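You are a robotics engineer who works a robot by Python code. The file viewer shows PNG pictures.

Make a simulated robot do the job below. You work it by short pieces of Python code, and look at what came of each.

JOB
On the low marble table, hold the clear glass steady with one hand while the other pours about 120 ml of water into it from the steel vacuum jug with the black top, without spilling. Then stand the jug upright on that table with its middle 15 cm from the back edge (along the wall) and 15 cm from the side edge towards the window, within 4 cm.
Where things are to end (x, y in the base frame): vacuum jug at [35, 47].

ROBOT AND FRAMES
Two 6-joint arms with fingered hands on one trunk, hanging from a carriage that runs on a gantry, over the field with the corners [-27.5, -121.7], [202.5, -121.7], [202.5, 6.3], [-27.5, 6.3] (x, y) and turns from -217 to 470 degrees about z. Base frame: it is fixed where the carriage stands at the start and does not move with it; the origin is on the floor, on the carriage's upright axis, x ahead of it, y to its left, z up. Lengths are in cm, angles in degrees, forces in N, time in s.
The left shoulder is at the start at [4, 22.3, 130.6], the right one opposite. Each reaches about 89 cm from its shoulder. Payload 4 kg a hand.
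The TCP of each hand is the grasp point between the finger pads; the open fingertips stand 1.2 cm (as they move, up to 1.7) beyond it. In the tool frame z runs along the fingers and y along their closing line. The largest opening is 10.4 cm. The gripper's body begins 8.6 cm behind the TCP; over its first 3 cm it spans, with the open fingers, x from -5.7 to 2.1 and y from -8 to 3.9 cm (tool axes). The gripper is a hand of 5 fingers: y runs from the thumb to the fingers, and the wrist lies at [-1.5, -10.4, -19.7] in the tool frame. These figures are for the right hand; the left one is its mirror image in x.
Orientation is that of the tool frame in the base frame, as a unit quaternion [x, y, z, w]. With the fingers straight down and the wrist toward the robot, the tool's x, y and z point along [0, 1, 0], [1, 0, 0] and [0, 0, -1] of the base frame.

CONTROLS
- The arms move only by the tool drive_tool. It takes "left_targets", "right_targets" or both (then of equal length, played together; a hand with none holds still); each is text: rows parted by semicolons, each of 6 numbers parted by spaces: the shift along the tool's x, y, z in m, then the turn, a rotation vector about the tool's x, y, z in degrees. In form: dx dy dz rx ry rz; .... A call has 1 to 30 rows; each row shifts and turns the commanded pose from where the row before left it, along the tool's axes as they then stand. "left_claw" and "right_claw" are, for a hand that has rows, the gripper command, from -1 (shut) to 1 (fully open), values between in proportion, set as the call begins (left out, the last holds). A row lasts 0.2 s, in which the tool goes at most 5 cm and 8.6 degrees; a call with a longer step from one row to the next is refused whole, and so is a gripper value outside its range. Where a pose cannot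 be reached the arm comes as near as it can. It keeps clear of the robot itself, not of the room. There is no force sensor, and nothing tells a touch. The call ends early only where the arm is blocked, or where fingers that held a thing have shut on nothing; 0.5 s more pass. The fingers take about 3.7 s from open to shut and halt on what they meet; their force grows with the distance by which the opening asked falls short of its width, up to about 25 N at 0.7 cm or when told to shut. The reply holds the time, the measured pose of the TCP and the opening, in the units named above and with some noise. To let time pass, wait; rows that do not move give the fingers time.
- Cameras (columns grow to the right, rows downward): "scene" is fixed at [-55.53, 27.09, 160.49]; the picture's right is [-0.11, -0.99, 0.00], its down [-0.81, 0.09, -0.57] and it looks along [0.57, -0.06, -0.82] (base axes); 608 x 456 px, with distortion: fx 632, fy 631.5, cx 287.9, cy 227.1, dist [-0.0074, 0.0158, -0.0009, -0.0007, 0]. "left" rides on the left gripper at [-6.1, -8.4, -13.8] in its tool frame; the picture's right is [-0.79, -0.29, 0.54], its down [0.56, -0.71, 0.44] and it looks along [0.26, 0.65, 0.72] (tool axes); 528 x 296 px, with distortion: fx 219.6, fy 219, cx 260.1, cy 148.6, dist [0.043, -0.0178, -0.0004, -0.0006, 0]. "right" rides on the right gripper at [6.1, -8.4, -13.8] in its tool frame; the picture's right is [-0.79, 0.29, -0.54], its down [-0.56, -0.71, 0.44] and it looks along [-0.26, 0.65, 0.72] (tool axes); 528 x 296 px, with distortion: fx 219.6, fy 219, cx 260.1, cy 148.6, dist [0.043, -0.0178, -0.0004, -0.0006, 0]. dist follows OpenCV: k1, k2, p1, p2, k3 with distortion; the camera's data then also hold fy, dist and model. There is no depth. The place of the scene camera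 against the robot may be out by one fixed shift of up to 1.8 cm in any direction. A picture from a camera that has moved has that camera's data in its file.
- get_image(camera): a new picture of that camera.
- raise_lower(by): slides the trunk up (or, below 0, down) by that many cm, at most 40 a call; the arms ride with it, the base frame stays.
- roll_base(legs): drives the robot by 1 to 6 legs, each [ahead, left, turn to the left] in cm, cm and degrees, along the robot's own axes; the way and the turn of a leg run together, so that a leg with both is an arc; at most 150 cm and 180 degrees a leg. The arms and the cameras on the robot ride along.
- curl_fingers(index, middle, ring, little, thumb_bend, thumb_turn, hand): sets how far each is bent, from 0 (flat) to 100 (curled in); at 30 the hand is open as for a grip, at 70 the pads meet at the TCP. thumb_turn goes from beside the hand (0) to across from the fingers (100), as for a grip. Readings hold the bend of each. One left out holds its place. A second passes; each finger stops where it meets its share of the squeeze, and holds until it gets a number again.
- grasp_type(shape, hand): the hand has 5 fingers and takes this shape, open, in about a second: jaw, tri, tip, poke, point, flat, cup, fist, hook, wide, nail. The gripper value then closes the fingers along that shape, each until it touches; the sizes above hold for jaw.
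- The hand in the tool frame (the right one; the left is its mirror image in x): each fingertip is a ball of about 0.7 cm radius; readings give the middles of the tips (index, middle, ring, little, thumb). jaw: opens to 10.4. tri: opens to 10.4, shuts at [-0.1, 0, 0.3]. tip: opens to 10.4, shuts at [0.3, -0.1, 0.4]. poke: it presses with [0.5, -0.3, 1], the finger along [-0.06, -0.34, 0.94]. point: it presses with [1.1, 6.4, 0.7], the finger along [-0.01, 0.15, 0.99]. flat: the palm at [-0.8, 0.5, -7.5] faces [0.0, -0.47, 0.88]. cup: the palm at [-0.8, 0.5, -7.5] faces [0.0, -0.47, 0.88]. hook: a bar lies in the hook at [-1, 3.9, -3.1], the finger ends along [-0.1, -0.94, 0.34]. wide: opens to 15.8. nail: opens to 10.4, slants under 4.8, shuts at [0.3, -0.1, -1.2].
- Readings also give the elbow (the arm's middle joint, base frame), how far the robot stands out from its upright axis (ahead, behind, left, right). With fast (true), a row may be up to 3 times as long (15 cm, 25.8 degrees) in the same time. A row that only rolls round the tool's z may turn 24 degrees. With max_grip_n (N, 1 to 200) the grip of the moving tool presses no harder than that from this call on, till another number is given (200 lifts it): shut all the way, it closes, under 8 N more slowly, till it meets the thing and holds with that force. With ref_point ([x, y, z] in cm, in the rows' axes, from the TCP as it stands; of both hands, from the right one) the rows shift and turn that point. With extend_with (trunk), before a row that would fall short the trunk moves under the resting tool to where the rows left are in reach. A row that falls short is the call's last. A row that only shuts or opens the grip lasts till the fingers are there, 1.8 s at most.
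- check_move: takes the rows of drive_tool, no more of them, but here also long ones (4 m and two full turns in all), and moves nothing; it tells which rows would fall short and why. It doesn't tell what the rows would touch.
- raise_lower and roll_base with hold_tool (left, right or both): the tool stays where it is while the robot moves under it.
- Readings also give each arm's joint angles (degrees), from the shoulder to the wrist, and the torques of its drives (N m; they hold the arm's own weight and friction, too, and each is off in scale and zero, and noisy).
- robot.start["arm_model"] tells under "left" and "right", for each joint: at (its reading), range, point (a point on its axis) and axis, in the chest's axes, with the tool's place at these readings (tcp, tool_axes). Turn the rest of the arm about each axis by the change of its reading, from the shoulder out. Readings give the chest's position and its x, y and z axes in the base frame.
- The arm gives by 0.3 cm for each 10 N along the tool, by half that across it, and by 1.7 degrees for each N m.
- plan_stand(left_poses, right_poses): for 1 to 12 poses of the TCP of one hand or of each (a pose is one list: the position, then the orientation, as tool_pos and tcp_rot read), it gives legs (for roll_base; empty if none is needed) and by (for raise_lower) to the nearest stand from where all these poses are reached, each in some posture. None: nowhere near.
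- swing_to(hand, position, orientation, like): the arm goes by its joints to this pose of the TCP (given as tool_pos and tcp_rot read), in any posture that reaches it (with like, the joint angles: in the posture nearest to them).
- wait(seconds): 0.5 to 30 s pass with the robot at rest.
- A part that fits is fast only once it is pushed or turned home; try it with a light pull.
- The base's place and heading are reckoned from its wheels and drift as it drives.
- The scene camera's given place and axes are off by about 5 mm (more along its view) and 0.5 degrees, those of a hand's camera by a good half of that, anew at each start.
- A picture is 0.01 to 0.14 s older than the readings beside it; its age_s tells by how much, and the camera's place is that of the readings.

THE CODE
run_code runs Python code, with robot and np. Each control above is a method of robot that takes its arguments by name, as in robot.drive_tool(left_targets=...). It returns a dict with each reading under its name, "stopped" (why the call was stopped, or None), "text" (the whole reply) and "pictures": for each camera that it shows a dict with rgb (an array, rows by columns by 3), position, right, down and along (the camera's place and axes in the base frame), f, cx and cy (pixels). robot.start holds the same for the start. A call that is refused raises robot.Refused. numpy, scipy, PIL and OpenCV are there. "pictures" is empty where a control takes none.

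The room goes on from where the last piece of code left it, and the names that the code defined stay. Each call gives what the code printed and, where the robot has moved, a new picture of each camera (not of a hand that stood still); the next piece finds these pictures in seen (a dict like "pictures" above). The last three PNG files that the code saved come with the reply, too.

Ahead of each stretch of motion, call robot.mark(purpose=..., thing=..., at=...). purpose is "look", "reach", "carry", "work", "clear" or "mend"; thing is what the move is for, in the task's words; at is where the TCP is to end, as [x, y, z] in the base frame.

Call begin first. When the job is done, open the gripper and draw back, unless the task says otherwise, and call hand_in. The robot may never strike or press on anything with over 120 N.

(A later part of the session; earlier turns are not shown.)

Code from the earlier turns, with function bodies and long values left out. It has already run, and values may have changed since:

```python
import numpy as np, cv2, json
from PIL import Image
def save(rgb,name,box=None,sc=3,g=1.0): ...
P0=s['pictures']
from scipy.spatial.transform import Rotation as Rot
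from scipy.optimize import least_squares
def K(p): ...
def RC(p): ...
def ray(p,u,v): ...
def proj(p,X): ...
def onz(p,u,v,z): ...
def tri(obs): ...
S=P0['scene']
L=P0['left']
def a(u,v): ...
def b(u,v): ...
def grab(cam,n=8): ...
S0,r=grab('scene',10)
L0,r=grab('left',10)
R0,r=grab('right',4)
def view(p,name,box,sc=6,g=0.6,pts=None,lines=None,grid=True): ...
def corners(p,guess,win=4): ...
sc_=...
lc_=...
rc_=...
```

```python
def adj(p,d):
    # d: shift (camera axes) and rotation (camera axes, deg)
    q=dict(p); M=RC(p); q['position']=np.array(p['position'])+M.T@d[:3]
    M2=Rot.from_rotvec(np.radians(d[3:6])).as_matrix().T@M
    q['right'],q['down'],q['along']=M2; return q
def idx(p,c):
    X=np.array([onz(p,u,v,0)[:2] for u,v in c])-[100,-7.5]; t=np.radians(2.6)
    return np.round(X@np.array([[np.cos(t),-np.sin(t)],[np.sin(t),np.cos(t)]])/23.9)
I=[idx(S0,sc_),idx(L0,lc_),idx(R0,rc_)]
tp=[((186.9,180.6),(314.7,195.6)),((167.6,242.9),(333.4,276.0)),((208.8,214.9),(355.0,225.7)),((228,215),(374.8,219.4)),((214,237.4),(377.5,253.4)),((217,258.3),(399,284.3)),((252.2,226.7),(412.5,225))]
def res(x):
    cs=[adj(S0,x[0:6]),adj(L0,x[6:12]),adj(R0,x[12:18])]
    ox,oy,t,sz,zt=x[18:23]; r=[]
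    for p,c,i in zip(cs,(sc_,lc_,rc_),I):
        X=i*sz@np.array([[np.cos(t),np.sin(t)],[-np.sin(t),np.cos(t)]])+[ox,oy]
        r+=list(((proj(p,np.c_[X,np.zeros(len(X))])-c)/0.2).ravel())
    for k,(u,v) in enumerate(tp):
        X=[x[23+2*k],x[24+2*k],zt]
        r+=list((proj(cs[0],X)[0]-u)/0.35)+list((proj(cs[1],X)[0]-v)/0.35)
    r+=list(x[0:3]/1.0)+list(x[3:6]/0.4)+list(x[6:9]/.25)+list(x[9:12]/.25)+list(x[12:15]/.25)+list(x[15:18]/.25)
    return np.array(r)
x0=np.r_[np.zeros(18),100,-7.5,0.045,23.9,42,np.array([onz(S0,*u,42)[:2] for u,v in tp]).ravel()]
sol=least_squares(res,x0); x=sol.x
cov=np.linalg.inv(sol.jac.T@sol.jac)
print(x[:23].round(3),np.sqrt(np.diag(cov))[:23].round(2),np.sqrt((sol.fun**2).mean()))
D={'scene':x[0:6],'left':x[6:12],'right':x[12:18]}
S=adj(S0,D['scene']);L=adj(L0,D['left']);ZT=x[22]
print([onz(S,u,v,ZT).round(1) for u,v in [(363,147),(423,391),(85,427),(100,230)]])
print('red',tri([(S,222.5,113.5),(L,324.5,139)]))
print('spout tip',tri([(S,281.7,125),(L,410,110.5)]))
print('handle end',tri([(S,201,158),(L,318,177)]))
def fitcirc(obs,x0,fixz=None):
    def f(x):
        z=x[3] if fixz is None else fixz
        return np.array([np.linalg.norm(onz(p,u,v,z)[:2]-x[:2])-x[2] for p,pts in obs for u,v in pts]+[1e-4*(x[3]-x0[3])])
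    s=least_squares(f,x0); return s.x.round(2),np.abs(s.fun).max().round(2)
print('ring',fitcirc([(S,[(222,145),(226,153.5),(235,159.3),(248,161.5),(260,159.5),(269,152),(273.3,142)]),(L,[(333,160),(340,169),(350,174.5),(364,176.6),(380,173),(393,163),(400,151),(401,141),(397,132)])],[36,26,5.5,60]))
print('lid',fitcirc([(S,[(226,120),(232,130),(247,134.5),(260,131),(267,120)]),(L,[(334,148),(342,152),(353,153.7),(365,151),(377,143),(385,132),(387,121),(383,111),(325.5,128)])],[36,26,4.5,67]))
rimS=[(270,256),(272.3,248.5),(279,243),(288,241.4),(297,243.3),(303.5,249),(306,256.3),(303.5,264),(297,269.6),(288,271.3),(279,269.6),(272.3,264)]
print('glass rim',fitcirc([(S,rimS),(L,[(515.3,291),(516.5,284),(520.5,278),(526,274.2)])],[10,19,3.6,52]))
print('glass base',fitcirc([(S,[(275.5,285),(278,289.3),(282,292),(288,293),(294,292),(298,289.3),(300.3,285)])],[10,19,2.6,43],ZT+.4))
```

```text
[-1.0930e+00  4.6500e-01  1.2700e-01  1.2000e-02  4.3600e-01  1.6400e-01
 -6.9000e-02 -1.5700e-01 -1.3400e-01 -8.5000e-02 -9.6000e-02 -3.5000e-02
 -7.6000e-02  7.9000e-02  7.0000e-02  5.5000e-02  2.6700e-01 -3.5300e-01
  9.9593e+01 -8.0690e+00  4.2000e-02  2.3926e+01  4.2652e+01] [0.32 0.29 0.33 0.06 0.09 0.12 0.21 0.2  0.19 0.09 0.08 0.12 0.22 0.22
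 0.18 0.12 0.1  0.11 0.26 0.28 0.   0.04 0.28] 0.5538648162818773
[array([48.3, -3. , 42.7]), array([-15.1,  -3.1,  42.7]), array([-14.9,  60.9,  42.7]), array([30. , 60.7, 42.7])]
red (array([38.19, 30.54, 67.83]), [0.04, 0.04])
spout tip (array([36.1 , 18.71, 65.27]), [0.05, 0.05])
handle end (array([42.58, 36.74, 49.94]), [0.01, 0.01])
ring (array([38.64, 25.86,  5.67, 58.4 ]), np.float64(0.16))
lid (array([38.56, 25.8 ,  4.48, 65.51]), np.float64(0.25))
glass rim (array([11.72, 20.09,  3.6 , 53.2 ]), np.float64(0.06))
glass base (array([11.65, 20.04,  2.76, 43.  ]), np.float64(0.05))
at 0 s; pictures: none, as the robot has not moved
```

```python
AM=robot.start['arm_model']
def Rz(a): return Rot.from_euler('z',a,degrees=True).as_matrix()
def Rv(ax,a): ax=np.array(ax,float); return Rot.from_rotvec(ax/np.linalg.norm(ax)*np.radians(a)).as_matrix()
def dirv(a): return np.array([np.cos(np.radians(a)),np.sin(np.radians(a)),0])
def rod(ax,a):
    x,y,z=ax; Kx=np.array([[0,-z,y],[z,0,-x],[-y,x,0]]); a=np.radians(a); return np.eye(3)+np.sin(a)*Kx+(1-np.cos(a))*Kx@Kx
def fk(h,q,chest=(0,0.1,130.7,0)):
    m=AM[h]; R=np.eye(3); t=np.zeros(3); pts=[]
    for i in range(7):
        p=np.array(m['point'][i]); pts.append(R@p+t)
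        if i==2: continue
        ax=np.array(m['axis'][i]); Ri=rod(ax/np.linalg.norm(ax),q[i]-m['at'][i])
        t=R@(p-Ri@p)+t; R=R@Ri
    C=rod((0,0,1),chest[3]); c=np.array(chest[:3])
    return C@(R@np.array(m['tcp'])+t)+c, C@R@np.array(m['tool_axes']).T, np.array(pts)@C.T+c
J=[0,1,3,4,5,6]
def ik(h,P,R,q0,chest):
    rg=np.array(AM[h]['range'])[J]
    def f(x):
        q=np.zeros(7); q[J]=x; p,r,_=fk(h,q,chest)
        return np.r_[p-P,20*(r-R).ravel()]
    s=least_squares(f,np.clip(np.array(q0,float)[J],rg[:,0]+.01,rg[:,1]-.01),bounds=(rg[:,0],rg[:,1]),max_nfev=60)
    q=np.zeros(7); q[J]=s.x; return q,np.linalg.norm(s.fun)
def Rleft(psi):
    z=dirv(psi); x=np.array([0,0,-1.]); return np.c_[x,np.cross(z,x),z]
def Rright(psi,pitch=0,roll=0):
    z=dirv(psi); x=np.array([0,0,1.]); R=np.c_[x,np.cross(z,x),z]
    return R@Rv([0,1,0],-pitch)@Rv([0,0,1],roll)
# jug frame: origin base centre, x toward the spout, z up
JC=np.array([38.6,25.8,42.65]); AZ=-104
Rg=Rleft(28); Pg=np.array([-11,0,16.5])-Rg@np.array([2.2,0.8,-5.3])
LIP=np.array([7.5,0,22.4]); GC=np.array([11.7,20.05,43.0])
def jugpose(az,tilt): return Rz(az)@Rv([0,1,0],tilt)
def hand_from_jug(o,Rj): return o+Rj@Pg,Rj@Rg
def segd(a,b,c,d):
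    s=np.linspace(0,1,25)[:,None]; A=a+(b-a)*s; u=(d-c)/np.linalg.norm(d-c); W=A-c
    return np.linalg.norm(W-np.outer(W@u,u),axis=1).min()
qL0=np.array(robot.start['left_joint angles']);qR0=np.array(robot.start['right_joint angles'])
np.set_printoptions(suppress=True,linewidth=200)
for chest in [(0,0,110,0),(0,0,104,0),(-10,0,104,0),(0,5,110,-15)]:
  print('chest',chest)
  q=np.array([0,30,0,50,-60,-60,0.])
  poses=[('grasp',hand_from_jug(JC,jugpose(AZ,0)))]
  for az in(-120,):
    for tl,hz in((30,68),(55,58),(75,56),(90,56)):
        Rj=jugpose(az,tl); lip=np.r_[GC[:2],hz]-1.5*dirv(az); poses.append((f'pour{az} {tl}',hand_from_jug(lip-Rj@LIP,Rj)))
  poses.append(('mid',hand_from_jug(np.array([28,40,48]),jugpose(-70,0))))
  poses.append(('place',hand_from_jug(np.array([35,47,42.65]),jugpose(-20,0))))
  for n,(P,R) in poses:
      q,e=ik('left',P,R,q,chest); pts=fk('left',q,chest)[2]
      print(n,q.round(0),round(e,2),'elb',pts[3].round(0),'wr',pts[5].round(0),'los',round(min(segd(pts[1],pts[3],S['position'],GC+[0,0,5]),segd(pts[3],pts[5],S['position'],GC+[0,0,5])),1))
  for psi in (50,70,90,110):
      q,e=ik('right',GC+[0,0,6.5],Rright(psi,25),[0,0,0,50,30,-60,0],chest); pts=fk('right',q,chest)[2]
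      print('R',psi,q.round(0),round(e,2),'elb',pts[3].round(0),'wr',pts[5].round(0))
```

```text
chest (0, 0, 110, 0)
grasp [ -36.   55.    0.   97. -164.  -30.  -64.] 13.3 elb [-5. 50. 92.] wr [17. 45. 71.] los 21.1
pour-120 30 [ -66.   86.    0.   99. -151.  -56. -101.] 0.21 elb [  3.  57. 106.] wr [11. 51. 76.] los 25.2
pour-120 55 [ -66.   78.    0.  106. -150.  -40. -132.] 0.33 elb [ -1.  56. 104.] wr [ 8. 46. 76.] los 24.5
pour-120 75 [ -66.   69.    0.  116. -143.  -26. -165.] 2.8 elb [ -6.  54. 102.] wr [ 5. 39. 77.] los 19.9
pour-120 90 [ -66.   56.    0.  121. -156.  -20. -172.] 5.73 elb [-12.  51.  99.] wr [ 2. 35. 77.] los 14.6
mid [ -45.   51.    0.   75. -144.  -57.  -72.] 0.0 elb [-9. 49. 92.] wr [ 6. 52. 65.] los 19.5
place [ -32.   24.    0.   72. -106.  -56. -117.] 0.0 elb [-10.  36.  82.] wr [12. 38. 60.] los 11.4
R 50 [ -21.  -23.    0.   20.  164.  -69. -126.] 4.13 elb [-5. -9. 79.] wr [-8.  9. 53.]
R 70 [ -32.  -23.    0.   52.  135.  -48. -107.] 2.88 elb [-10.  -9.  82.] wr [-5.  5. 53.]
R 90 [-33. -23.   0.  67.  97. -47. -76.] 3.42 elb [-10.  -9.  82.] wr [ 1. -0. 53.]
R 110 [-26. -23.   0.  70.  71. -58. -58.] 3.78 elb [-7. -9. 80.] wr [ 8. -3. 52.]
chest (0, 0, 104, 0)
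grasp [ -35.   60.    0.   99. -164.  -32.  -59.] 9.44 elb [-3. 52. 88.] wr [20. 46. 68.] los 19.7
pour-120 30 [ -66.   90.    0.   99. -147.  -62. -101.] 4.59 elb [  5.  57. 101.] wr [13. 51. 71.] los 22.2
pour-120 55 [ -66.   83.    0.  108. -145.  -43. -133.] 4.8 elb [  1.  56. 100.] wr [10. 46. 71.] los 21.9
pour-120 75 [ -66.   73.    0.  121. -132.  -26. -172.] 6.87 elb [-4. 55. 97.] wr [ 7. 38. 74.] los 18.8
pour-120 90 [ -66.   61.    0.  123. -150.  -23. -172.] 9.95 elb [-10.  52.  94.] wr [ 4. 35. 72.] los 14.4
mid [ -58.   63.    0.   86. -125.  -61.  -83.] 0.0 elb [-8. 53. 93.] wr [ 6. 52. 65.] los 19.5
place [ -39.   29.    0.   87.  -96.  -57. -127.] 0.0 elb [-13.  39.  79.] wr [12. 38. 60.] los 11.1
R 50 [ -15.  -23.    0.    6.  164.  -83. -128.] 7.78 elb [-1. -9. 73.] wr [-10.   9.  48.]
R 70 [-40. -23.   0.  66. 127. -50. -97.] 6.95 elb [-14.  -9.  78.] wr [-6.  2. 49.]
R 90 [-39. -23.   0.  79.  93. -53. -69.] 7.06 elb [-14.  -9.  78.] wr [ 0. -3. 49.]
R 110 [-32. -23.   0.  83.  71. -65. -52.] 7.11 elb [-10.  -9.  76.] wr [ 8. -6. 49.]
chest (-10, 0, 104, 0)
grasp [ -27.   56.    0.  100. -164.  -21.  -58.] 14.61 elb [-12.  51.  86.] wr [14. 44. 69.] los 11.7
pour-120 30 [ -59.   99.    0.   99. -140.  -55.  -96.] 1.07 elb [  0.  56. 104.] wr [11. 51. 75.] los 13.8
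pour-120 55 [ -63.   98.    0.  107. -127.  -42. -135.] 1.03 elb [ -0.  56. 103.] wr [ 8. 46. 75.] los 13.8
pour-120 75 [ -61.   88.    0.  118. -116.  -28. -172.] 2.89 elb [ -6.  57. 101.] wr [ 5. 40. 77.] los 13.6
pour-120 90 [ -48.   68.    0.  126. -139.   -4. -172.] 6.68 elb [-13.  54.  93.] wr [ 5. 35. 77.] los 12.4
mid [ -39.   59.    0.   83. -134.  -44.  -76.] 0.0 elb [-15.  52.  89.] wr [ 6. 52. 65.] los 11.6
place [ -23.   25.    0.   80.  -95.  -50. -135.] 0.0 elb [-16.  37.  74.] wr [12. 38. 60.] los 6.6
R 50 [ -22.  -23.    0.   41.  158.  -56. -117.] 8.92 elb [-15.  -9.  74.] wr [-9.  7. 47.]
R 70 [-28. -23.   0.  65. 124. -43. -89.] 7.75 elb [-18.  -9.  75.] wr [-5.  2. 48.]
R 90 [-26. -23.   0.  77.  86. -49. -56.] 7.38 elb [-17.  -9.  74.] wr [ 1. -3. 49.]
R 110 [-18. -23.   0.  78.  66. -64. -41.] 6.44 elb [-13.  -9.  73.] wr [ 9. -5. 50.]
chest (0, 5, 110, -15)
grasp [ -37.   46.    0.   84. -164.  -43.  -66.] 5.63 elb [ 5. 53. 89.] wr [23. 47. 65.] los 27.6
pour-120 30 [ -66.   64.    0.   97. -159.  -58. -103.] 4.53 elb [  5.  59. 101.] wr [13. 51. 71.] los 29.8
pour-120 55 [ -66.   56.    0.  104. -159.  -41. -132.] 4.73 elb [ 1. 57. 99.] wr [10. 46. 71.] los 26.7
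pour-120 75 [ -66.   46.    0.  115. -152.  -24. -164.] 7.21 elb [-4. 55. 98.] wr [ 8. 38. 74.] los 19.5
pour-120 90 [ -66.   36.    0.  121. -164.  -16. -172.] 9.37 elb [-9. 51. 96.] wr [ 6. 33. 75.] los 14.6
mid [ -60.   43.    0.   77. -130.  -68.  -84.] 0.0 elb [-4. 54. 95.] wr [ 6. 52. 65.] los 26.2
place [ -43.   20.    0.   75.  -98.  -70. -117.] 0.0 elb [-7. 42. 84.] wr [12. 38. 60.] los 17.8
R 50 [ -40.  -23.    0.   56.  139.  -50. -110.] 1.26 elb [-16.   0.  84.] wr [-9. 12. 55.]
R 70 [-42. -23.   0.  73. 101. -46. -80.] 1.67 elb [-17.   0.  84.] wr [-5.  5. 55.]
R 90 [-37. -23.   0.  78.  74. -56. -61.] 2.27 elb [-14.  -0.  83.] wr [ 1.  0. 54.]
R 110 [-27. -23.   0.  75.  58. -70. -53.] 2.91 elb [-10.  -1.  80.] wr [ 8. -3. 54.]
at 0 s; pictures: none, as the robot has not moved
```

```python
AX={h:np.array([np.array(a)/max(np.linalg.norm(a),1e-9) for a in AM[h]['axis']]) for h in AM}
PT={h:np.array(AM[h]['point']) for h in AM}
def rodN(ax,a):
    x,y,z=ax; Kx=np.array([[0,-z,y],[z,0,-x],[-y,x,0]]); a=np.radians(a)[:,None,None]; return np.eye(3)+np.sin(a)*Kx+(1-np.cos(a))*(Kx@Kx)
def fkN(h,q,ch):
    n=len(q); m=AM[h]; R=rodN((0,0,1),ch[:,3]); t=ch[:,:3].astype(float).copy(); pts=[];axs=[]
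    for i in range(7):
        p=PT[h][i]; pts.append(R@p+t); axs.append(R@AX[h][i])
        if i==2: continue
        Ri=rodN(AX[h][i],q[:,i]-m['at'][i]); t=np.einsum('nij,nj->ni',R,p-Ri@p)+t; R=R@Ri
    return R@np.array(m['tcp'])+t,R@np.array(m['tool_axes']).T,np.stack(pts,1),np.stack(axs,1)
def ikN(h,P,R,q0,ch,it=40):
    ch=np.atleast_2d(np.array(ch,float)); n=len(ch); q=np.broadcast_to(np.array(q0,float),(n,7)).copy(); rg=np.array(AM[h]['range'])
    for k in range(it):
        p,r,pts,axs=fkN(h,q,ch)
        e=np.c_[P-p,20*Rot.from_matrix(R@r.transpose(0,2,1)).as_rotvec()]
        Jm=np.concatenate([np.cross(axs[:,J],p[:,None]-pts[:,J]),20*axs[:,J]],2).transpose(0,2,1)
        dq=np.degrees(np.linalg.solve(Jm.transpose(0,2,1)@Jm+1.0*np.eye(6),(Jm.transpose(0,2,1)@e[...,None]))[...,0])
        dq*=np.minimum(1,20/np.maximum(np.abs(dq).max(1),1e-9))[:,None]
        q[:,J]+=dq; q=np.clip(q,rg[:,0],rg[:,1])
        if np.abs(dq).max()<0.02: break
    p,r,pts,axs=fkN(h,q,ch); e=np.linalg.norm(np.c_[P-p,20*Rot.from_matrix(R@r.transpose(0,2,1)).as_rotvec()],axis=1)
    mg=np.minimum(q-rg[:,0],rg[:,1]-q)[:,J]; mg[:,2]=np.minimum(mg[:,2],q[:,3]-15)
    return q,e,mg.min(1),pts,axs
def losN(pts,tg):
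    c=S['position']; u=(tg-c)/np.linalg.norm(tg-c); s=np.linspace(0,1,12)[None,:,None]; o=[]
    for i,j in((0,1),(1,3),(3,5)):
        W=pts[:,i,None]+(pts[:,j,None]-pts[:,i,None])*s-c; o.append(np.linalg.norm(W-(W@u)[...,None]*u,axis=2).min(1))
    return np.min(o,0)
import itertools,time
t0=time.time()
CH=np.array(list(itertools.product(range(-25,26,5),(-6,0,5),range(92,127,4),range(-20,71,10))),float)
qg,eg,mgg,pg,_=ikN('left',*hand_from_jug(JC,jugpose(AZ,0)),[0,30,0,50,10,70,110],CH)
qp,ep,mgp,pp,_=ikN('left',*hand_from_jug(np.array([35,47,42.65]),jugpose(-20,0)),[-20,30,0,70,70,60,60],CH)
out=[]
for az in(-120,-105,-90,-75,-60):
    q=np.array([-30,50,0,90,30,50,80.]); ok=np.ones(len(CH),bool); mg=np.full(len(CH),99.); los=mg.copy(); ey=-mg; j6=mg.copy()
    for tl,hz in((30,66),(55,58),(85,56)):
        Rj=jugpose(az,tl); lip=np.r_[GC[:2],hz]-1.5*dirv(az)
        q,e,m,pts,_=ikN('left',*hand_from_jug(lip-Rj@LIP,Rj),q,CH,25)
        ok&=e<.1; mg=np.minimum(mg,m); ey=np.maximum(ey,pts[:,3,1]); j6=np.minimum(j6,q[:,5])
        if tl>40: los=np.minimum(los,losN(pts,GC+[0,0,5]))
    for psi in(70,90,110,130):
        q,e,m,pts,_=ikN('right',GC+[0,0,6.5],Rright(psi,25),[-10,0,0,50,70,-60,-50],CH,25)
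        g=ok&(e<.1)&(m>5)&(mg>5)&(ey<52)&(j6>12)
        for i in np.where(g)[0]: out.append([az,psi,*CH[i],mg[i],m[i],los[i],ey[i],j6[i],eg[i]<.1,mgg[i],ep[i]<.1,mgp[i]])
out=np.array(out); print(len(out),time.time()-t0)
o=out[(out[:,11]>0)&(out[:,13]>0)&(out[:,12]>3)]; print(len(o)); print(o[np.argsort(-o[:,8])][:30].round(0))
print(out[np.argsort(-np.minimum(np.minimum(out[:,6],out[:,7]),out[:,8]))][:15].round(0))
```

```text
2807 19.461827754974365
24
[[-120.  130.   -5.    5.  108.   20.   19.    5.    7.   41.   42.    1.   15.    1.   24.]
 [-120.  130.    0.    5.  112.   20.   19.    6.    7.   40.   38.    1.   11.    1.   24.]
 [-105.  130.   -5.    5.  108.   20.   14.    5.    6.   42.   26.    1.   15.    1.   24.]
 [-120.  130.  -10.    5.  104.   20.   16.    6.    6.   41.   51.    1.   14.    1.   24.]
 [-105.  130.  -10.    5.  104.   20.    8.    6.    6.   43.   38.    1.   14.    1.   24.]
 [-105.  130.    0.    5.  112.   20.   10.    6.    4.   40.   25.    1.   11.    1.   24.]
 [-120.  130.    0.    5.  108.   30.   18.    6.    4.   36.   53.    1.   17.    1.   17.]
 [-120.  110.    5.    5.  112.   30.   20.    5.    4.   36.   47.    1.   12.    1.   19.]
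 [-120.  130.    5.    5.  112.   30.   20.    6.    4.   36.   47.    1.   12.    1.   19.]
 [-120.  130.   -5.    5.  104.   30.   15.    7.    3.   37.   63.    1.   16.    1.   17.]
 [-105.  130.   -5.    5.  104.   30.    9.    7.    3.   37.   47.    1.   16.    1.   17.]
 [-105.  130.    0.    5.  108.   30.   15.    6.    3.   36.   36.    1.   17.    1.   17.]
 [-105.  130.  -10.    5.  100.   30.    6.    9.    3.   38.   58.    1.   12.    1.   18.]
 [-120.  130.  -10.    5.  100.   30.   10.    9.    3.   37.   75.    1.   12.    1.   18.]
 [-120.  130.  -10.    5.   96.   40.    6.   12.    2.   34.   93.    1.    5.    1.   13.]
 [-105.  110.   10.    5.  112.   40.   11.    5.    2.   31.   39.    1.   13.    1.   17.]
 [-105.  130.   10.    5.  112.   40.   11.    5.    2.   31.   39.    1.   13.    1.   17.]
 [-120.  130.  -15.    5.  100.   20.   10.    7.    2.   42.   63.    1.    8.    1.   24.]
 [-105.  130.  -15.    5.  100.   20.    7.    7.    2.   43.   45.    1.    8.    1.   24.]
 [-105.  110.    5.    5.  112.   30.   10.    5.    2.   35.   32.    1.   12.    1.   19.]
 [-105.  130.    5.    5.  112.   30.   10.    6.    2.   35.   32.    1.   12.    1.   19.]
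 [ -90.  130.    0.    5.  108.   30.   10.    6.    1.   35.   23.    1.   17.    1.   17.]
 [-120.  130.   10.    5.  112.   40.   21.    5.    1.   31.   56.    1.   13.    1.   17.]
 [-120.  110.   10.    5.  112.   40.   21.    5.    1.   31.   56.    1.   13.    1.   17.]]
[[-120.  130.  -25.    0.   96.   30.   15.   16.   11.   36.   82.    0.  -13.    1.   15.]
 [-120.  130.  -25.    0.  100.   30.   22.   17.   10.   35.   78.    0.  -13.    1.   13.]
 [-120.  110.  -25.    5.   96.   30.   11.   14.   10.   37.   82.    0.  -13.    1.    9.]
 [-120.  130.  -25.    5.   96.   30.   11.   24.   10.   37.   82.    0.  -13.    1.    9.]
 [-120.  130.  -25.   -6.  100.   30.   23.   10.   10.   33.   76.    0.  -13.    1.   18.]
 [-120.  110.  -25.    0.  104.   30.   21.   12.   10.   35.   74.    0.  -13.    1.   12.]
 [-120.  130.  -25.    0.  104.   30.   21.   18.   10.   35.   74.    0.  -13.    1.   12.]
 [-120.  130.  -25.   -6.  104.   30.   13.   12.    9.   33.   72.    0.  -13.    0.    3.]
 [-120.  130.  -20.    0.   96.   30.   11.   10.    9.   36.   82.    0.  -13.    1.   19.]
 [-120.  130.  -25.    5.  100.   30.   12.   24.    9.   37.   79.    0.  -13.    1.    8.]
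 [-120.  110.  -25.    5.  100.   30.   12.   16.    9.   37.   79.    0.  -13.    1.    8.]
 [-120.  110.  -25.    0.  100.   30.   22.    9.   10.   35.   78.    0.  -13.    1.   13.]
 [-120.  130.  -25.    0.   92.   30.    9.   14.   11.   36.   84.    0.  -13.    1.   17.]
 [-120.  130.  -25.   -6.   92.   40.   16.   16.    9.   32.   88.    0.  -13.    1.   12.]
 [-105.  130.  -25.   -6.  100.   30.   16.   10.    9.   32.   66.    0.  -13.    1.   18.]]
at 0 s; pictures: none, as the robot has not moved
```

```python
t0=time.time()
CH=np.array(list(itertools.product(range(-10,31,5),(0,5.5),range(104,123,3),range(-20,31,5))),float)
qg,eg,mgg,pg,_=ikN('left',*hand_from_jug(JC,jugpose(AZ,0)),[0,30,0,50,10,70,110],CH)
qp,ep,mgp,pp,_=ikN('left',*hand_from_jug(np.array([35,47,42.65]),jugpose(-20,0)),[-20,30,0,70,70,60,60],CH)
out=[]
RR={(psi,pt):ikN('right',GC+[0,0,6.5],Rright(psi,pt),[-10,0,0,50,70,-60,-50],CH,30) for psi in(90,105,120,135) for pt in (25,40)}
for az in(-150,-135,-120,-105,-90):
    q=np.array([-30,50,0,90,30,50,80.]); ok=np.ones(len(CH),bool); mg=np.full(len(CH),99.); los=mg.copy(); ey=-mg; j6=mg.copy()
    for tl,hz in((30,66),(55,58),(85,56)):
        Rj=jugpose(az,tl); lip=np.r_[GC[:2],hz]-1.5*dirv(az)
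        q,e,m,pts,_=ikN('left',*hand_from_jug(lip-Rj@LIP,Rj),q,CH,25)
        ok&=e<.1; mg=np.minimum(mg,m); ey=np.maximum(ey,pts[:,3,1]); j6=np.minimum(j6,q[:,5])
        if tl>40: los=np.minimum(los,losN(pts,GC+[0,0,5]))
    for (psi,pt),(q,e,m,pts,_) in RR.items():
        g=ok&(e<.1)&(m>2)&(mg>4)&(ey<52)&(j6>12)
        for i in np.where(g)[0]: out.append([az,psi,*CH[i],mg[i],m[i],los[i],ey[i],j6[i],eg[i]<.1,mgg[i],ep[i]<.1,mgp[i],pt])
out=np.array(out); print(len(out),time.time()-t0)
for az in(-150,-135,-120,-105,-90):
    o=out[out[:,0]==az]; print(o[np.argsort(-o[:,8])][:10].round(0))
o=out[(out[:,2]==0)&(out[:,3]==0)&(out[:,5]==0)]; print(o.round(0))
```

```text
5014 6.93711519241333
[[-150.  105.   -5.    6.  119.  -20.    7.    3.   23.   49.   32.    0.   -0.    1.   37.   25.]
 [-150.   90.   -5.    6.  119.  -20.    7.    4.   23.   49.   32.    0.   -0.    1.   37.   25.]
 [-150.  120.    0.    6.  119.  -15.    5.    3.   22.   48.   36.    1.    3.    1.   34.   25.]
 [-150.   90.    0.    6.  119.  -15.    5.    6.   22.   48.   36.    1.    3.    1.   34.   25.]
 [-150.  105.    0.    6.  119.  -15.    5.    4.   22.   48.   36.    1.    3.    1.   34.   25.]
 [-150.  105.    0.    6.  116.  -10.    6.    2.   22.   49.   35.    1.   24.    1.   33.   25.]
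 [-150.   90.    0.    6.  116.  -10.    6.    3.   22.   49.   35.    1.   24.    1.   33.   25.]
 [-150.   90.    0.    6.  122.  -15.    9.    2.   22.   46.   40.    0.    7.    1.   33.   40.]
 [-150.   90.   -5.    6.  119.  -15.   12.    5.   21.   48.   35.    0.   -3.    1.   36.   25.]
 [-150.  105.   -5.    6.  119.  -15.   12.    4.   21.   48.   35.    0.   -3.    1.   36.   25.]]
[[-135.   90.  -10.    6.  119.  -20.    8.    4.   18.   49.   21.    0.    7.    1.   39.   25.]
 [-135.  105.   -5.    6.  119.  -15.    6.    4.   18.   49.   26.    0.   -3.    1.   36.   25.]
 [-135.   90.   -5.    6.  119.  -15.    6.    5.   18.   49.   26.    0.   -3.    1.   36.   25.]
 [-135.   90.   -5.    6.  116.  -10.    7.    2.   17.   50.   24.    1.   11.    1.   37.   25.]
 [-135.   90.  -10.    6.  119.  -15.   13.    4.   17.   48.   23.    0.    7.    1.   37.   25.]
 [-135.  120.   -5.    6.  119.  -10.   10.    5.   17.   48.   28.    0.   -1.    1.   35.   25.]
 [-135.   90.   -5.    6.  119.  -10.   10.    6.   17.   48.   28.    0.   -1.    1.   35.   25.]
 [-135.  105.   -5.    6.  119.  -10.   10.    5.   17.   48.   28.    0.   -1.    1.   35.   25.]
 [-135.   90.    0.    6.  122.  -10.    7.    3.   17.   46.   34.    0.    7.    1.   32.   40.]
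 [-135.  120.  -10.    6.  116.  -10.   15.    2.   16.   49.   23.    0.   -7.    1.   37.   25.]]
[[-120.   90.  -10.    6.  119.  -20.    4.    4.   14.   50.   13.    0.    7.    1.   39.   25.]
 [-120.   90.  -10.    6.  119.  -15.    8.    4.   13.   49.   15.    0.    7.    1.   37.   25.]
 [-120.  120.  -10.    6.  116.  -10.    9.    2.   13.   50.   13.    0.   -7.    1.   37.   25.]
 [-120.  105.   -5.    6.  119.  -10.    5.    5.   12.   48.   21.    0.   -1.    1.   35.   25.]
 [-120.  120.   -5.    6.  119.  -10.    5.    5.   12.   48.   21.    0.   -1.    1.   35.   25.]
 [-120.   90.   -5.    6.  119.  -10.    5.    6.   12.   48.   21.    0.   -1.    1.   35.   25.]
 [-120.  105.  -10.    6.  119.  -10.   12.    6.   12.   48.   17.    0.    7.    1.   35.   25.]
 [-120.   90.  -10.    6.  119.  -10.   12.    5.   12.   48.   17.    0.    7.    1.   35.   25.]
 [-120.  135.   -5.    6.  116.   -5.    6.    2.   12.   49.   19.    1.    3.    1.   35.   25.]
 [-120.   90.   -5.    6.  116.   -5.    6.    3.   12.   49.   19.    1.    3.    1.   35.   25.]]
[[-105.  120.  -10.    6.  110.   10.   16.    5.    9.   45.   17.    1.   -2.    1.   28.   25.]
 [-105.  135.  -10.    6.  110.   10.   16.    6.    9.   45.   17.    1.   -2.    1.   28.   25.]
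 [-105.  105.  -10.    6.  110.   10.   16.    3.    9.   45.   17.    1.   -2.    1.   28.   25.]
 [-105.  120.   -5.    6.  110.   10.    9.    3.    8.   46.   13.    1.   21.    1.   30.   25.]
 [-105.  135.   -5.    6.  110.   10.    9.    3.    8.   46.   13.    1.   21.    1.   30.   25.]
 [-105.  120.  -10.    6.  107.   15.   11.    4.    8.   44.   27.    1.   10.    1.   26.   25.]
 [-105.  135.  -10.    6.  107.   15.   11.    6.    8.   44.   27.    1.   10.    1.   26.   25.]
 [-105.  135.    0.    6.  107.   20.    7.    2.    7.   44.   18.    1.   27.    1.   26.   25.]
 [-105.   90.  -10.    6.  113.   10.   21.    4.    7.   43.   19.    0.  -13.    1.   27.   25.]
 [-105.  105.  -10.    6.  113.   10.   21.    6.    7.   43.   19.    0.  -13.    1.   27.   25.]]
[[-90. 120. -10.   6. 107.  20.   7.   7.   5.  39.  22.   1.  -6.   1.  21.  25.]
 [-90. 135. -10.   6. 107.  20.   7.   9.   5.  39.  22.   1.  -6.   1.  21.  25.]
 [-90. 105. -10.   6. 107.  20.   7.   3.   5.  39.  22.   1.  -6.   1.  21.  25.]
 [-90. 135. -10.   6. 113.  15.  19.   3.   4.  38.  15.   0. -13.   1.  23.  40.]
 [-90. 105. -10.   6. 113.  15.  19.   7.   4.  38.  15.   0. -13.   1.  23.  25.]
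 [-90. 120. -10.   6. 113.  15.  19.   9.   4.  38.  15.   0. -13.   1.  23.  25.]
 [-90. 135. -10.   6. 113.  15.  19.  10.   4.  38.  15.   0. -13.   1.  23.  25.]
 [-90.  90. -10.   6. 113.  15.  19.   6.   4.  38.  15.   0. -13.   1.  23.  25.]
 [-90. 135. -10.   6. 110.  20.  15.  11.   4.  37.  25.   0. -13.   1.  20.  25.]
 [-90. 105. -10.   6. 110.  20.  15.   7.   4.  37.  25.   0. -13.   1.  20.  25.]]
[[-150.   90.    0.    0.  122.    0.   21.    3.   15.   39.   51.    0.    7.    1.   34.   40.]
 [-150.  105.    0.    0.  119.    0.   18.    4.   16.   41.   47.    0.  -12.    1.   36.   25.]
 [-150.  120.    0.    0.  119.    0.   18.    3.   16.   41.   47.    0.  -12.    1.   36.   25.]
 [-135.   90.    0.    0.  122.    0.   14.    3.   13.   40.   39.    0.    7.    1.   34.   40.]
 [-135.  105.    0.    0.  119.    0.   10.    4.   14.   42.   35.    0.  -12.    1.   36.   25.]
 [-135.  120.    0.    0.  119.    0.   10.    3.   14.   42.   35.    0.  -12.    1.   36.   25.]
 [-120.   90.    0.    0.  122.    0.    8.    3.    9.   41.   30.    0.    7.    1.   34.   40.]
 [-120.  105.    0.    0.  119.    0.    4.    4.   10.   43.   26.    0.  -12.    1.   36.   25.]
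 [-120.  120.    0.    0.  119.    0.    4.    3.   10.   43.   26.    0.  -12.    1.   36.   25.]
 [-105.   90.    0.    0.  122.    0.    4.    3.    4.   40.   23.    0.    7.    1.   34.   40.]]
at 0 s; pictures: none, as the robot has not moved
```

```python
Rr=adj(R0,D['right'])
print('wall floor line L',[onz(L,u/3,v/3,0).round(1) for u,v in[(852,560),(800,435),(740,300)]])
print('wall floor line R',[onz(Rr,u/3,v/3,0).round(1) for u,v in[(5,140),(150,82),(295,25)]])
print('tray',[onz(S,u,v,44.7).round(1) for u,v in[(229,238),(334,226),(356,350),(238,364)]], tri([(S,231.5,238),(L,405,250)]))
print('chair foot',onz(S,467,177,0).round(0),onz(Rr,420/3,745/3,0).round(0),'seat',[onz(Rr,u/3,v/3,45).round(0) for u,v in[(455,700),(725,525),(620,885)]])
def report(h,n,P,R,q,ch):
    q,e,m,pts,axs=ikN(h,P,R,q,[ch]); q=q[0];pts=pts[0];axs=axs[0]
    fe=pts[5]+axs[5]*((pts[4]-pts[5])@axs[5])
    print(n,q.round(0),'e',e.round(2),'m',m.round(0),'elb',pts[3].round(0),'fe',fe.round(0),'wr',pts[5].round(0),'los',losN(pts[None],GC+[0,0,5]).round(0)); return q
for ch in[(-4,5.5,115,0),(-2,5.5,116,0)]:
    print(ch)
    P,R=hand_from_jug(JC,jugpose(AZ,0))
    q=report('left','pre',P-6*dirv(AZ)+[0,0,4],R,[0,30,0,50,10,70,110],ch)
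    q=report('left','grasp',P,R,q,ch)
    for az in(-130,):
      for tl,hz in((10,70),(30,66),(55,58),(75,56),(90,56)):
        Rj=jugpose(az,tl); lip=np.r_[GC[:2],hz]-(1.5 if tl>20 else 8)*dirv(az); q=report('left',f'pour{az} {tl}',*hand_from_jug(lip-Rj@LIP,Rj),q,ch)
    q=report('left','up',*hand_from_jug(np.array([23,32,48]),jugpose(-110,0)),q,ch)
    q=report('left','mid',*hand_from_jug(np.array([29,38,48]),jugpose(-60,0)),q,ch)
    q=report('left','place',*hand_from_jug(np.array([35,47,42.65]),jugpose(-20,0)),q,ch)
    for psi in(80,95,110):
      for pt in(20,30,40): report('right',f'R{psi} {pt}',GC+[0,0,6.3],Rright(psi,pt),[-10,0,0,50,70,-60,-50],ch)
    report('right','Rflip',GC+[0,0,6.3],Rright(95,30),[-10,0,0,50,-70,60,110],ch)
```

```text
wall floor line L [array([74. , 61.2,  0. ]), array([104.7,  60.6,   0. ]), array([153.4,  60.7,   0. ])]
wall floor line R [array([120.1,  61.3,  -0. ]), array([146.4,  61.3,   0. ]), array([182.2,  61.5,   0. ])]
tray [array([23.2, 31.8, 44.7]), array([23.9,  8.3, 44.7]), array([-6.1,  8.6, 44.7]), array([-6.5, 31.8, 44.7])] (array([23.67, 30.85, 43.94]), [0.43, 0.43])
chair foot [ 69. -46.   0.] [ 69. -46.   0.] seat [array([ 68., -43.,  45.]), array([104., -62.,  45.]), array([ 59., -68.,  45.])]
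(-4, 5.5, 115, 0)
pre [ 10.  21.   0.  29. -42.  73. 131.] e [0.] m [14.] elb [ 8. 40. 84.] fe [25. 50. 60.] wr [28. 54. 64.] los [23.]
grasp [ 10.  14.   0.  24. -42.  73. 123.] e [0.] m [9.] elb [ 9. 36. 83.] fe [24. 44. 56.] wr [27. 48. 60.] los [21.]
pour-130 10 [-12.  31.   0.  57. -50.  84. 132.] e [0.] m [31.] elb [-3. 46. 86.] fe [17. 56. 65.] wr [21. 57. 69.] los [21.]
pour-130 30 [-30.  34.   0.  84. -51.  63. 120.] e [0.] m [36.] elb [-11.  47.  89.] fe [13. 51. 69.] wr [16. 51. 74.] los [19.]
pour-130 55 [-38.  33.   0.  95. -56.  47. 100.] e [0.] m [28.] elb [-16.  46.  90.] fe [ 9. 47. 71.] wr [12. 47. 76.] los [18.]
pour-130 75 [-49.  29.   0. 109. -64.  33.  85.] e [0.] m [17.] elb [-21.  45.  93.] fe [ 4. 41. 74.] wr [ 7. 41. 80.] los [16.]
pour-130 90 [-56.  21.   0. 117. -73.  26.  73.] e [0.] m [10.] elb [-25.  40.  95.] fe [ 0. 36. 77.] wr [ 3. 36. 82.] los [13.]
up [-20.  27.   0.  59. -33.  73. 131.] e [0.] m [41.] elb [-8. 43. 85.] fe [10. 52. 61.] wr [14. 55. 65.] los [18.]
mid [-36.  18.   0.  89.  26.  37.  84.] e [0.] m [30.] elb [-17.  38.  87.] fe [ 6. 39. 66.] wr [ 5. 46. 65.] los [13.]
place [-23.  10.   0.  83.  73.  51.  40.] e [0.] m [33.] elb [-11.  34.  83.] fe [15. 35. 65.] wr [12. 38. 60.] los [10.]
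R80 20 [-25. -17.   0.  55. 118. -45. -84.] e [0.] m [6.] elb [-11.  -7.  84.] fe [ 2. -1. 57.] wr [-2.  3. 55.] los [20.]
R80 30 [-32. -22.   0.  70. 102. -34. -78.] e [0.] m [1.] elb [-14.  -4.  86.] fe [ 3.  1. 61.] wr [-2.  4. 58.] los [18.]
R80 40 [-37. -23.   0.  79.  83. -27. -71.] e [5.66] m [0.] elb [-17.  -3.  88.] fe [ 2.  0. 63.] wr [-2.  2. 59.] los [20.]
R95 20 [-23. -17.   0.  62.  93. -49. -65.] e [0.] m [6.] elb [-10.  -7.  83.] fe [ 8. -2. 58.] wr [ 3.  0. 55.] los [21.]
R95 30 [-29. -22.   0.  73.  76. -42. -59.] e [0.] m [1.] elb [-13.  -4.  86.] fe [ 7.  1. 62.] wr [ 3.  1. 58.] los [20.]
R95 40 [-34. -23.   0.  81.  60. -37. -56.] e [5.81] m [0.] elb [-15.  -3.  87.] fe [ 6. -0. 64.] wr [ 2. -1. 60.] los [22.]
R110 20 [-17. -17.   0.  61.  77. -58. -55.] e [0.] m [6.] elb [-7. -7. 83.] fe [13. -2. 59.] wr [ 8. -1. 55.] los [22.]
R110 30 [-23. -22.   0.  72.  62. -53. -52.] e [0.] m [1.] elb [-10.  -4.  84.] fe [12.  0. 63.] wr [ 8. -0. 58.] los [21.]
R110 40 [-28. -23.   0.  80.  48. -49. -51.] e [4.97] m [0.] elb [-12.  -3.  86.] fe [10. -0. 65.] wr [ 7. -2. 60.] los [23.]
Rflip [-26. -22.   0.  47. -76.  42.  85.] e [0.] m [1.] elb [-11.  -4.  85.] fe [-2.  4. 56.] wr [ 3.  1. 58.] los [20.]
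(-2, 5.5, 116, 0)
pre [  7.  21.   0.  30. -41.  74. 130.] e [0.] m [15.] elb [ 9. 40. 84.] fe [25. 50. 60.] wr [28. 54. 64.] los [24.]
grasp [  8.  14.   0.  24. -41.  75. 122.] e [0.] m [9.] elb [10. 36. 83.] fe [24. 44. 57.] wr [27. 48. 60.] los [22.]
pour-130 10 [-14.  31.   0.  57. -49.  85. 130.] e [0.] m [30.] elb [-2. 46. 87.] fe [17. 56. 65.] wr [21. 57. 69.] los [22.]
pour-130 30 [-32.  34.   0.  84. -49.  64. 117.] e [0.] m [34.] elb [-11.  47.  90.] fe [12. 50. 70.] wr [16. 51. 74.] los [20.]
pour-130 55 [-41.  32.   0.  95. -55.  48.  96.] e [0.] m [25.] elb [-15.  46.  92.] fe [ 8. 46. 71.] wr [12. 47. 76.] los [19.]
pour-130 75 [-51.  28.   0. 108. -61.  34.  80.] e [0.] m [15.] elb [-20.  44.  95.] fe [ 4. 41. 75.] wr [ 7. 41. 80.] los [16.]
pour-130 90 [-58.  19.   0. 116. -68.  28.  65.] e [0.] m [8.] elb [-24.  39.  96.] fe [-0. 35. 77.] wr [ 3. 36. 82.] los [12.]
up [-21.  26.   0.  57. -33.  75. 129.] e [0.] m [40.] elb [-6. 43. 86.] fe [10. 52. 61.] wr [14. 55. 65.] los [19.]
mid [-37.  17.   0.  86.  23.  41.  86.] e [0.] m [29.] elb [-16.  38.  88.] fe [ 6. 39. 66.] wr [ 5. 46. 65.] los [13.]
place [-24.   9.   0.  81.  70.  52.  44.] e [0.] m [32.] elb [-9. 33. 84.] fe [15. 35. 64.] wr [12. 38. 60.] los [10.]
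R80 20 [-23. -16.   0.  48. 124. -48. -91.] e [0.] m [7.] elb [-8. -7. 84.] fe [ 2. -1. 56.] wr [-2.  3. 55.] los [20.]
R80 30 [-31. -20.   0.  65. 109. -36. -85.] e [0.] m [3.] elb [-12.  -5.  87.] fe [ 3.  1. 60.] wr [-2.  4. 58.] los [18.]
R80 40 [-37. -23.   0.  75.  93. -27. -80.] e [3.26] m [0.] elb [-15.  -3.  89.] fe [ 3.  1. 63.] wr [-2.  4. 60.] los [18.]
R95 20 [-22. -16.   0.  57.  98. -50. -71.] e [0.] m [7.] elb [-8. -7. 84.] fe [ 8. -2. 58.] wr [ 3.  0. 55.] los [21.]
R95 30 [-29. -21.   0.  70.  82. -42. -65.] e [0.] m [2.] elb [-11.  -5.  86.] fe [ 7.  0. 62.] wr [ 3.  1. 58.] los [20.]
R95 40 [-34. -23.   0.  78.  66. -36. -61.] e [4.18] m [0.] elb [-13.  -3.  88.] fe [ 7.  0. 64.] wr [ 2.  0. 60.] los [21.]
R110 20 [-17. -16.   0.  57.  80. -57. -60.] e [0.] m [7.] elb [-5. -7. 84.] fe [13. -2. 59.] wr [ 8. -1. 55.] los [22.]
R110 30 [-24. -21.   0.  70.  65. -52. -56.] e [0.] m [2.] elb [-8. -5. 85.] fe [12.  0. 62.] wr [ 8. -0. 58.] los [21.]
R110 40 [-29. -23.   0.  77.  52. -47. -55.] e [3.81] m [0.] elb [-11.  -3.  87.] fe [11.  0. 65.] wr [ 7. -1. 60.] los [22.]
Rflip [-26. -21.   0.  43. -71.  43.  79.] e [0.] m [2.] elb [-9. -4. 86.] fe [-2.  5. 57.] wr [ 3.  1. 58.] los [20.]
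at 0 s; pictures: none, as the robot has not moved
```

```python
ch0=(0.02,0.17,130.7,0)
Plook=np.array([28,40,64.]); Rlook=Rleft(-35)
report('left','look',Plook,Rlook,[0,30,0,50,10,70,110],(-4,5.5,114.5,0))
Psw=Plook-[-4,5.5,-16.2]
qs=report('left','sw',Psw,Rlook,[0,30,0,50,10,70,110],ch0)
hp=np.array([[x,y,z] for x in(-5.7,6.1) for y,z in((7.4,-1),(-5.2,-5),(0,-13))])
for s_ in np.linspace(0,1,9):
    q=qL0+(qs-qL0)*s_; p,R,pts=fk('left',q,ch0); W=hp@R.T+p
    print(round(s_,2),p.round(1),'minz',W[:,2].min().round(1),'maxy',W[:,1].max().round(1),pts[3].round(0),pts[5].round(0))
```

```text
look [-33.  12.   0.  83.  13.  40.  90.] e [0.] m [33.] elb [-16.  35.  85.] fe [ 6. 37. 63.] wr [ 6. 43. 63.] los [10.]
sw [-33.  12.   0.  83.  13.  40.  90.] e [0.] m [33.] elb [-12.  30. 101.] fe [10. 31. 79.] wr [10. 37. 79.] los [9.]
0.0 [26.2 36.8 83.4] minz 84.4 maxy 42.9 [-14.  45. 112.] [ 16.  38. 103.]
0.12 [28.  36.1 81.8] minz 82.3 maxy 44.1 [-14.  43. 110.] [ 16.  39. 100.]
0.25 [29.6 35.5 80.7] minz 80.4 maxy 45.1 [-14.  42. 109.] [15. 40. 97.]
0.38 [31.  35.1 79.9] minz 78.8 maxy 45.7 [-14.  40. 107.] [15. 41. 94.]
0.5 [32.1 34.8 79.6] minz 77.4 maxy 45.9 [-14.  38. 106.] [14. 41. 91.]
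0.62 [32.8 34.7 79.5] minz 76.2 maxy 45.6 [-14.  36. 104.] [13. 41. 88.]
0.75 [33.  34.7 79.6] minz 75.3 maxy 44.9 [-13.  34. 103.] [12. 40. 85.]
0.88 [32.8 34.6 79.9] minz 74.5 maxy 43.6 [-13.  32. 102.] [11. 39. 82.]
1.0 [32.  34.5 80.2] minz 74.1 maxy 42.0 [-12.  30. 101.] [10. 37. 79.]
at 0 s; pictures: none, as the robot has not moved
```

```python
ST={}
def show(r,keys=('tool_pos','tcp_rot','gripper_width','bend','fingertips','joint angles','joint torques'),hs=('left','right')):
    ST.update({k:v for k,v in r.items() if k!='pictures'})
    print('t',r.get('t'),'stopped',r.get('stopped'),'chest',r.get('chest position'),r.get('robot x, y, heading'))
    for h in hs:
        print(h,{k:r.get(h+'_'+k) for k in keys})
robot.mark(purpose='reach',thing='vacuum jug',at=[28,40,64])
r=robot.grasp_type(shape='hook',hand='left'); show(r,hs=('left',))
r=robot.swing_to(hand='left',position=Psw.tolist(),orientation=Rot.from_matrix(Rlook).as_quat().tolist(),like=qs.tolist()); show(r,hs=('left',)); print(r['text'][:300])
if not r['stopped']:
    r=robot.roll_base(legs=[[-4,5.5,0]]); show(r,hs=('left',))
    if not r['stopped'] and r['left_tool_pos'][0]<30:
        r=robot.raise_lower(by=114.5-r['chest position'][2]); show(r)
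```

```text
t 1.6 stopped None chest [0.02, 0.17, 130.7] [-0.14, 0.0, 0.2]
left {'tool_pos': [26.19, 36.53, 83.35], 'tcp_rot': [0.707, 0.707, 0.0, 0.0], 'gripper_width': 3.98, 'bend': [58.0, 49.0, 54.0, 62.0, 78.0, 13.0], 'fingertips': [[-0.87, 3.38, -1.68], [0.97, 4.05, -0.82], [2.9, 3.44, -1.25], [4.86, 2.42, -2.73], [-4.83, 4.88, -4.16]], 'joint angles': [-50.1, 40.9, 0.0, 130.5, 2.7, -42.8, 38.9], 'joint torques': [-1.04, 5.36, 0.21, 6.15, -1.23, 0.56, 0.08]}
t 4.0 stopped None chest [0.02, 0.18, 130.7] [-0.14, 0.0, 0.2]
left {'tool_pos': [31.92, 34.38, 80.2], 'tcp_rot': [0.215, 0.675, -0.212, 0.673], 'gripper_width': 4.0, 'bend': [59.0, 53.0, 58.0, 68.0, 79.0, 13.0], 'fingertips': [[-0.93, 3.3, -1.61], [1.07, 3.74, -1.03], [2.96, 3.18, -1.62], [4.81, 2.1, -2.98], [-4.94, 4.79, -4.22]], 'joint angles': [-33.1, 12.3, 0.0, 83.2, 13.5, 39.5, 89.7], 'joint torques': [-1.01, 3.41, 0.23, 5.31, -0.79, 1.16, -0.02]}
t: 4.0
left_tool_pos: [31.92, 34.38, 80.2]
left_tcp_rot: [0.215, 0.675, -0.212, 0.673]
left_gripper_width: 4.0
left_shape: hook
left_bend: [59.0, 53.0, 58.0, 68.0, 79.0, 13.0]
left_fingertips: [[-0.93, 3.3, -1.61], [1.07, 3.74, -1.03], [2.96, 3.18, -1.62], [4.81, 2.1, -2.98], [-4.94, 4.79, -4.22]]
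l
t 5.3 stopped None chest [-3.92, 5.52, 130.66] [-4.23, 5.49, -0.1]
left {'tool_pos': [27.81, 40.07, 80.1], 'tcp_rot': [0.212, 0.675, -0.212, 0.674], 'gripper_width': 4.0, 'bend': [59.0, 53.0, 58.0, 68.0, 79.0, 13.0], 'fingertips': [[-0.93, 3.3, -1.61], [1.07, 3.74, -1.03], [2.96, 3.18, -1.62], [4.81, 2.1, -2.98], [-4.94, 4.79, -4.22]], 'joint angles': [-33.0, 12.3, 0.0, 83.0, 13.5, 39.7, 89.9], 'joint torques': [-1.37, 4.3, 0.16, 5.58, -0.85, 1.1, -0.04]}
t 7.8 stopped None chest [-4.06, 5.48, 114.4] [-4.25, 5.51, -0.1]
left {'tool_pos': [28.06, 39.97, 63.84], 'tcp_rot': [0.212, 0.675, -0.212, 0.674], 'gripper_width': 4.0, 'bend': [59.0, 53.0, 58.0, 68.0, 79.0, 13.0], 'fingertips': [[-0.93, 3.3, -1.61], [1.07, 3.74, -1.03], [2.96, 3.18, -1.62], [4.81, 2.1, -2.98], [-4.94, 4.79, -4.22]], 'joint angles': [-33.0, 12.3, 0.0, 83.1, 13.5, 39.7, 89.9], 'joint torques': [-0.93, 3.64, 0.22, 5.15, -0.97, 1.17, -0.03]}
right {'tool_pos': [55.25, -37.07, 95.57], 'tcp_rot': [0.707, 0.707, 0.0, 0.0], 'gripper_width': 10.37, 'bend': [30.0, 30.0, 30.0, 30.0, 30.0, 98.0], 'fingertips': [[1.05, 5.79, 0.3], [-0.95, 5.91, 0.46], [-3.15, 5.87, 0.0], [-5.44, 5.52, -1.77], [-0.05, -5.85, 0.18]], 'joint angles': [40.8, 28.4, 0.0, 99.2, 29.0, -101.9, 4.5], 'joint torques': [16.42, 6.1, 0.25, 5.54, -0.79, 0.95, 0.02]}
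at 8 s; pictures: scene, right, left
```

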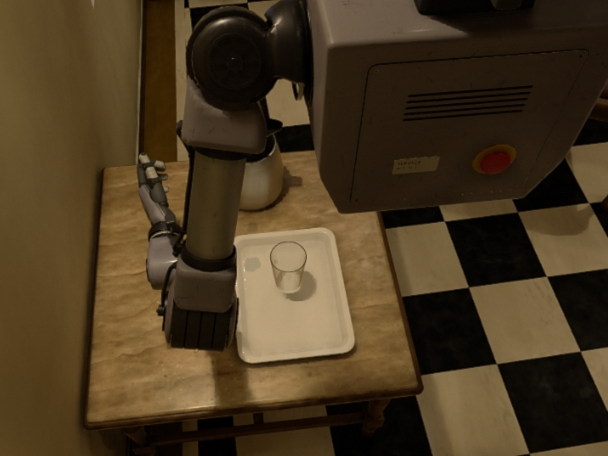

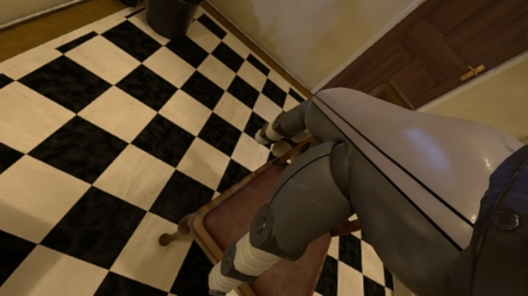

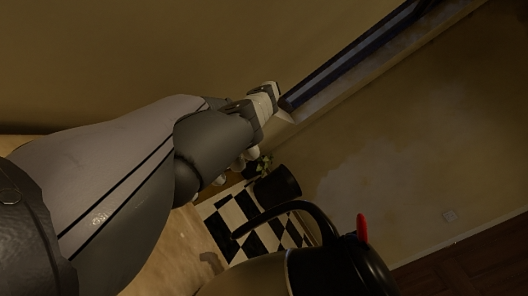

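```python
def G(cam,n=6):
    p,r=grab(cam,n); return adj(p,D[cam]),p
L1,L1raw=G('left',10); S1,_=G('scene',6); R1,R1raw=G('right',4)
view(L1,'a.png',(200,180,410,296),7,0.45)
view(L1,'b.png',(150,60,310,220),6,0.55)
view(S1,'c.png',(110,140,210,300),6,0.6)
print(L1['position'])
print('red',tri([(S,222.5,113.5),(L,324.5,139),(L1,361,227)]))
print('handle end',tri([(S,201,158),(L,318,177),(L1,232,237)]))
print('corner',onz(S,103.5,167,ZT))
```

```text
[11.76989169 41.14264752 70.15740241]
red (array([38.29, 30.56, 67.72]), [0.02, 0.06, 0.04])
handle end (array([41.99, 36.53, 50.74]), [0.17, 0.18, 0.25])
corner [48.73183211 60.90970886 42.65189419]
at 8 s; pictures: a.png, b.png, c.png
```

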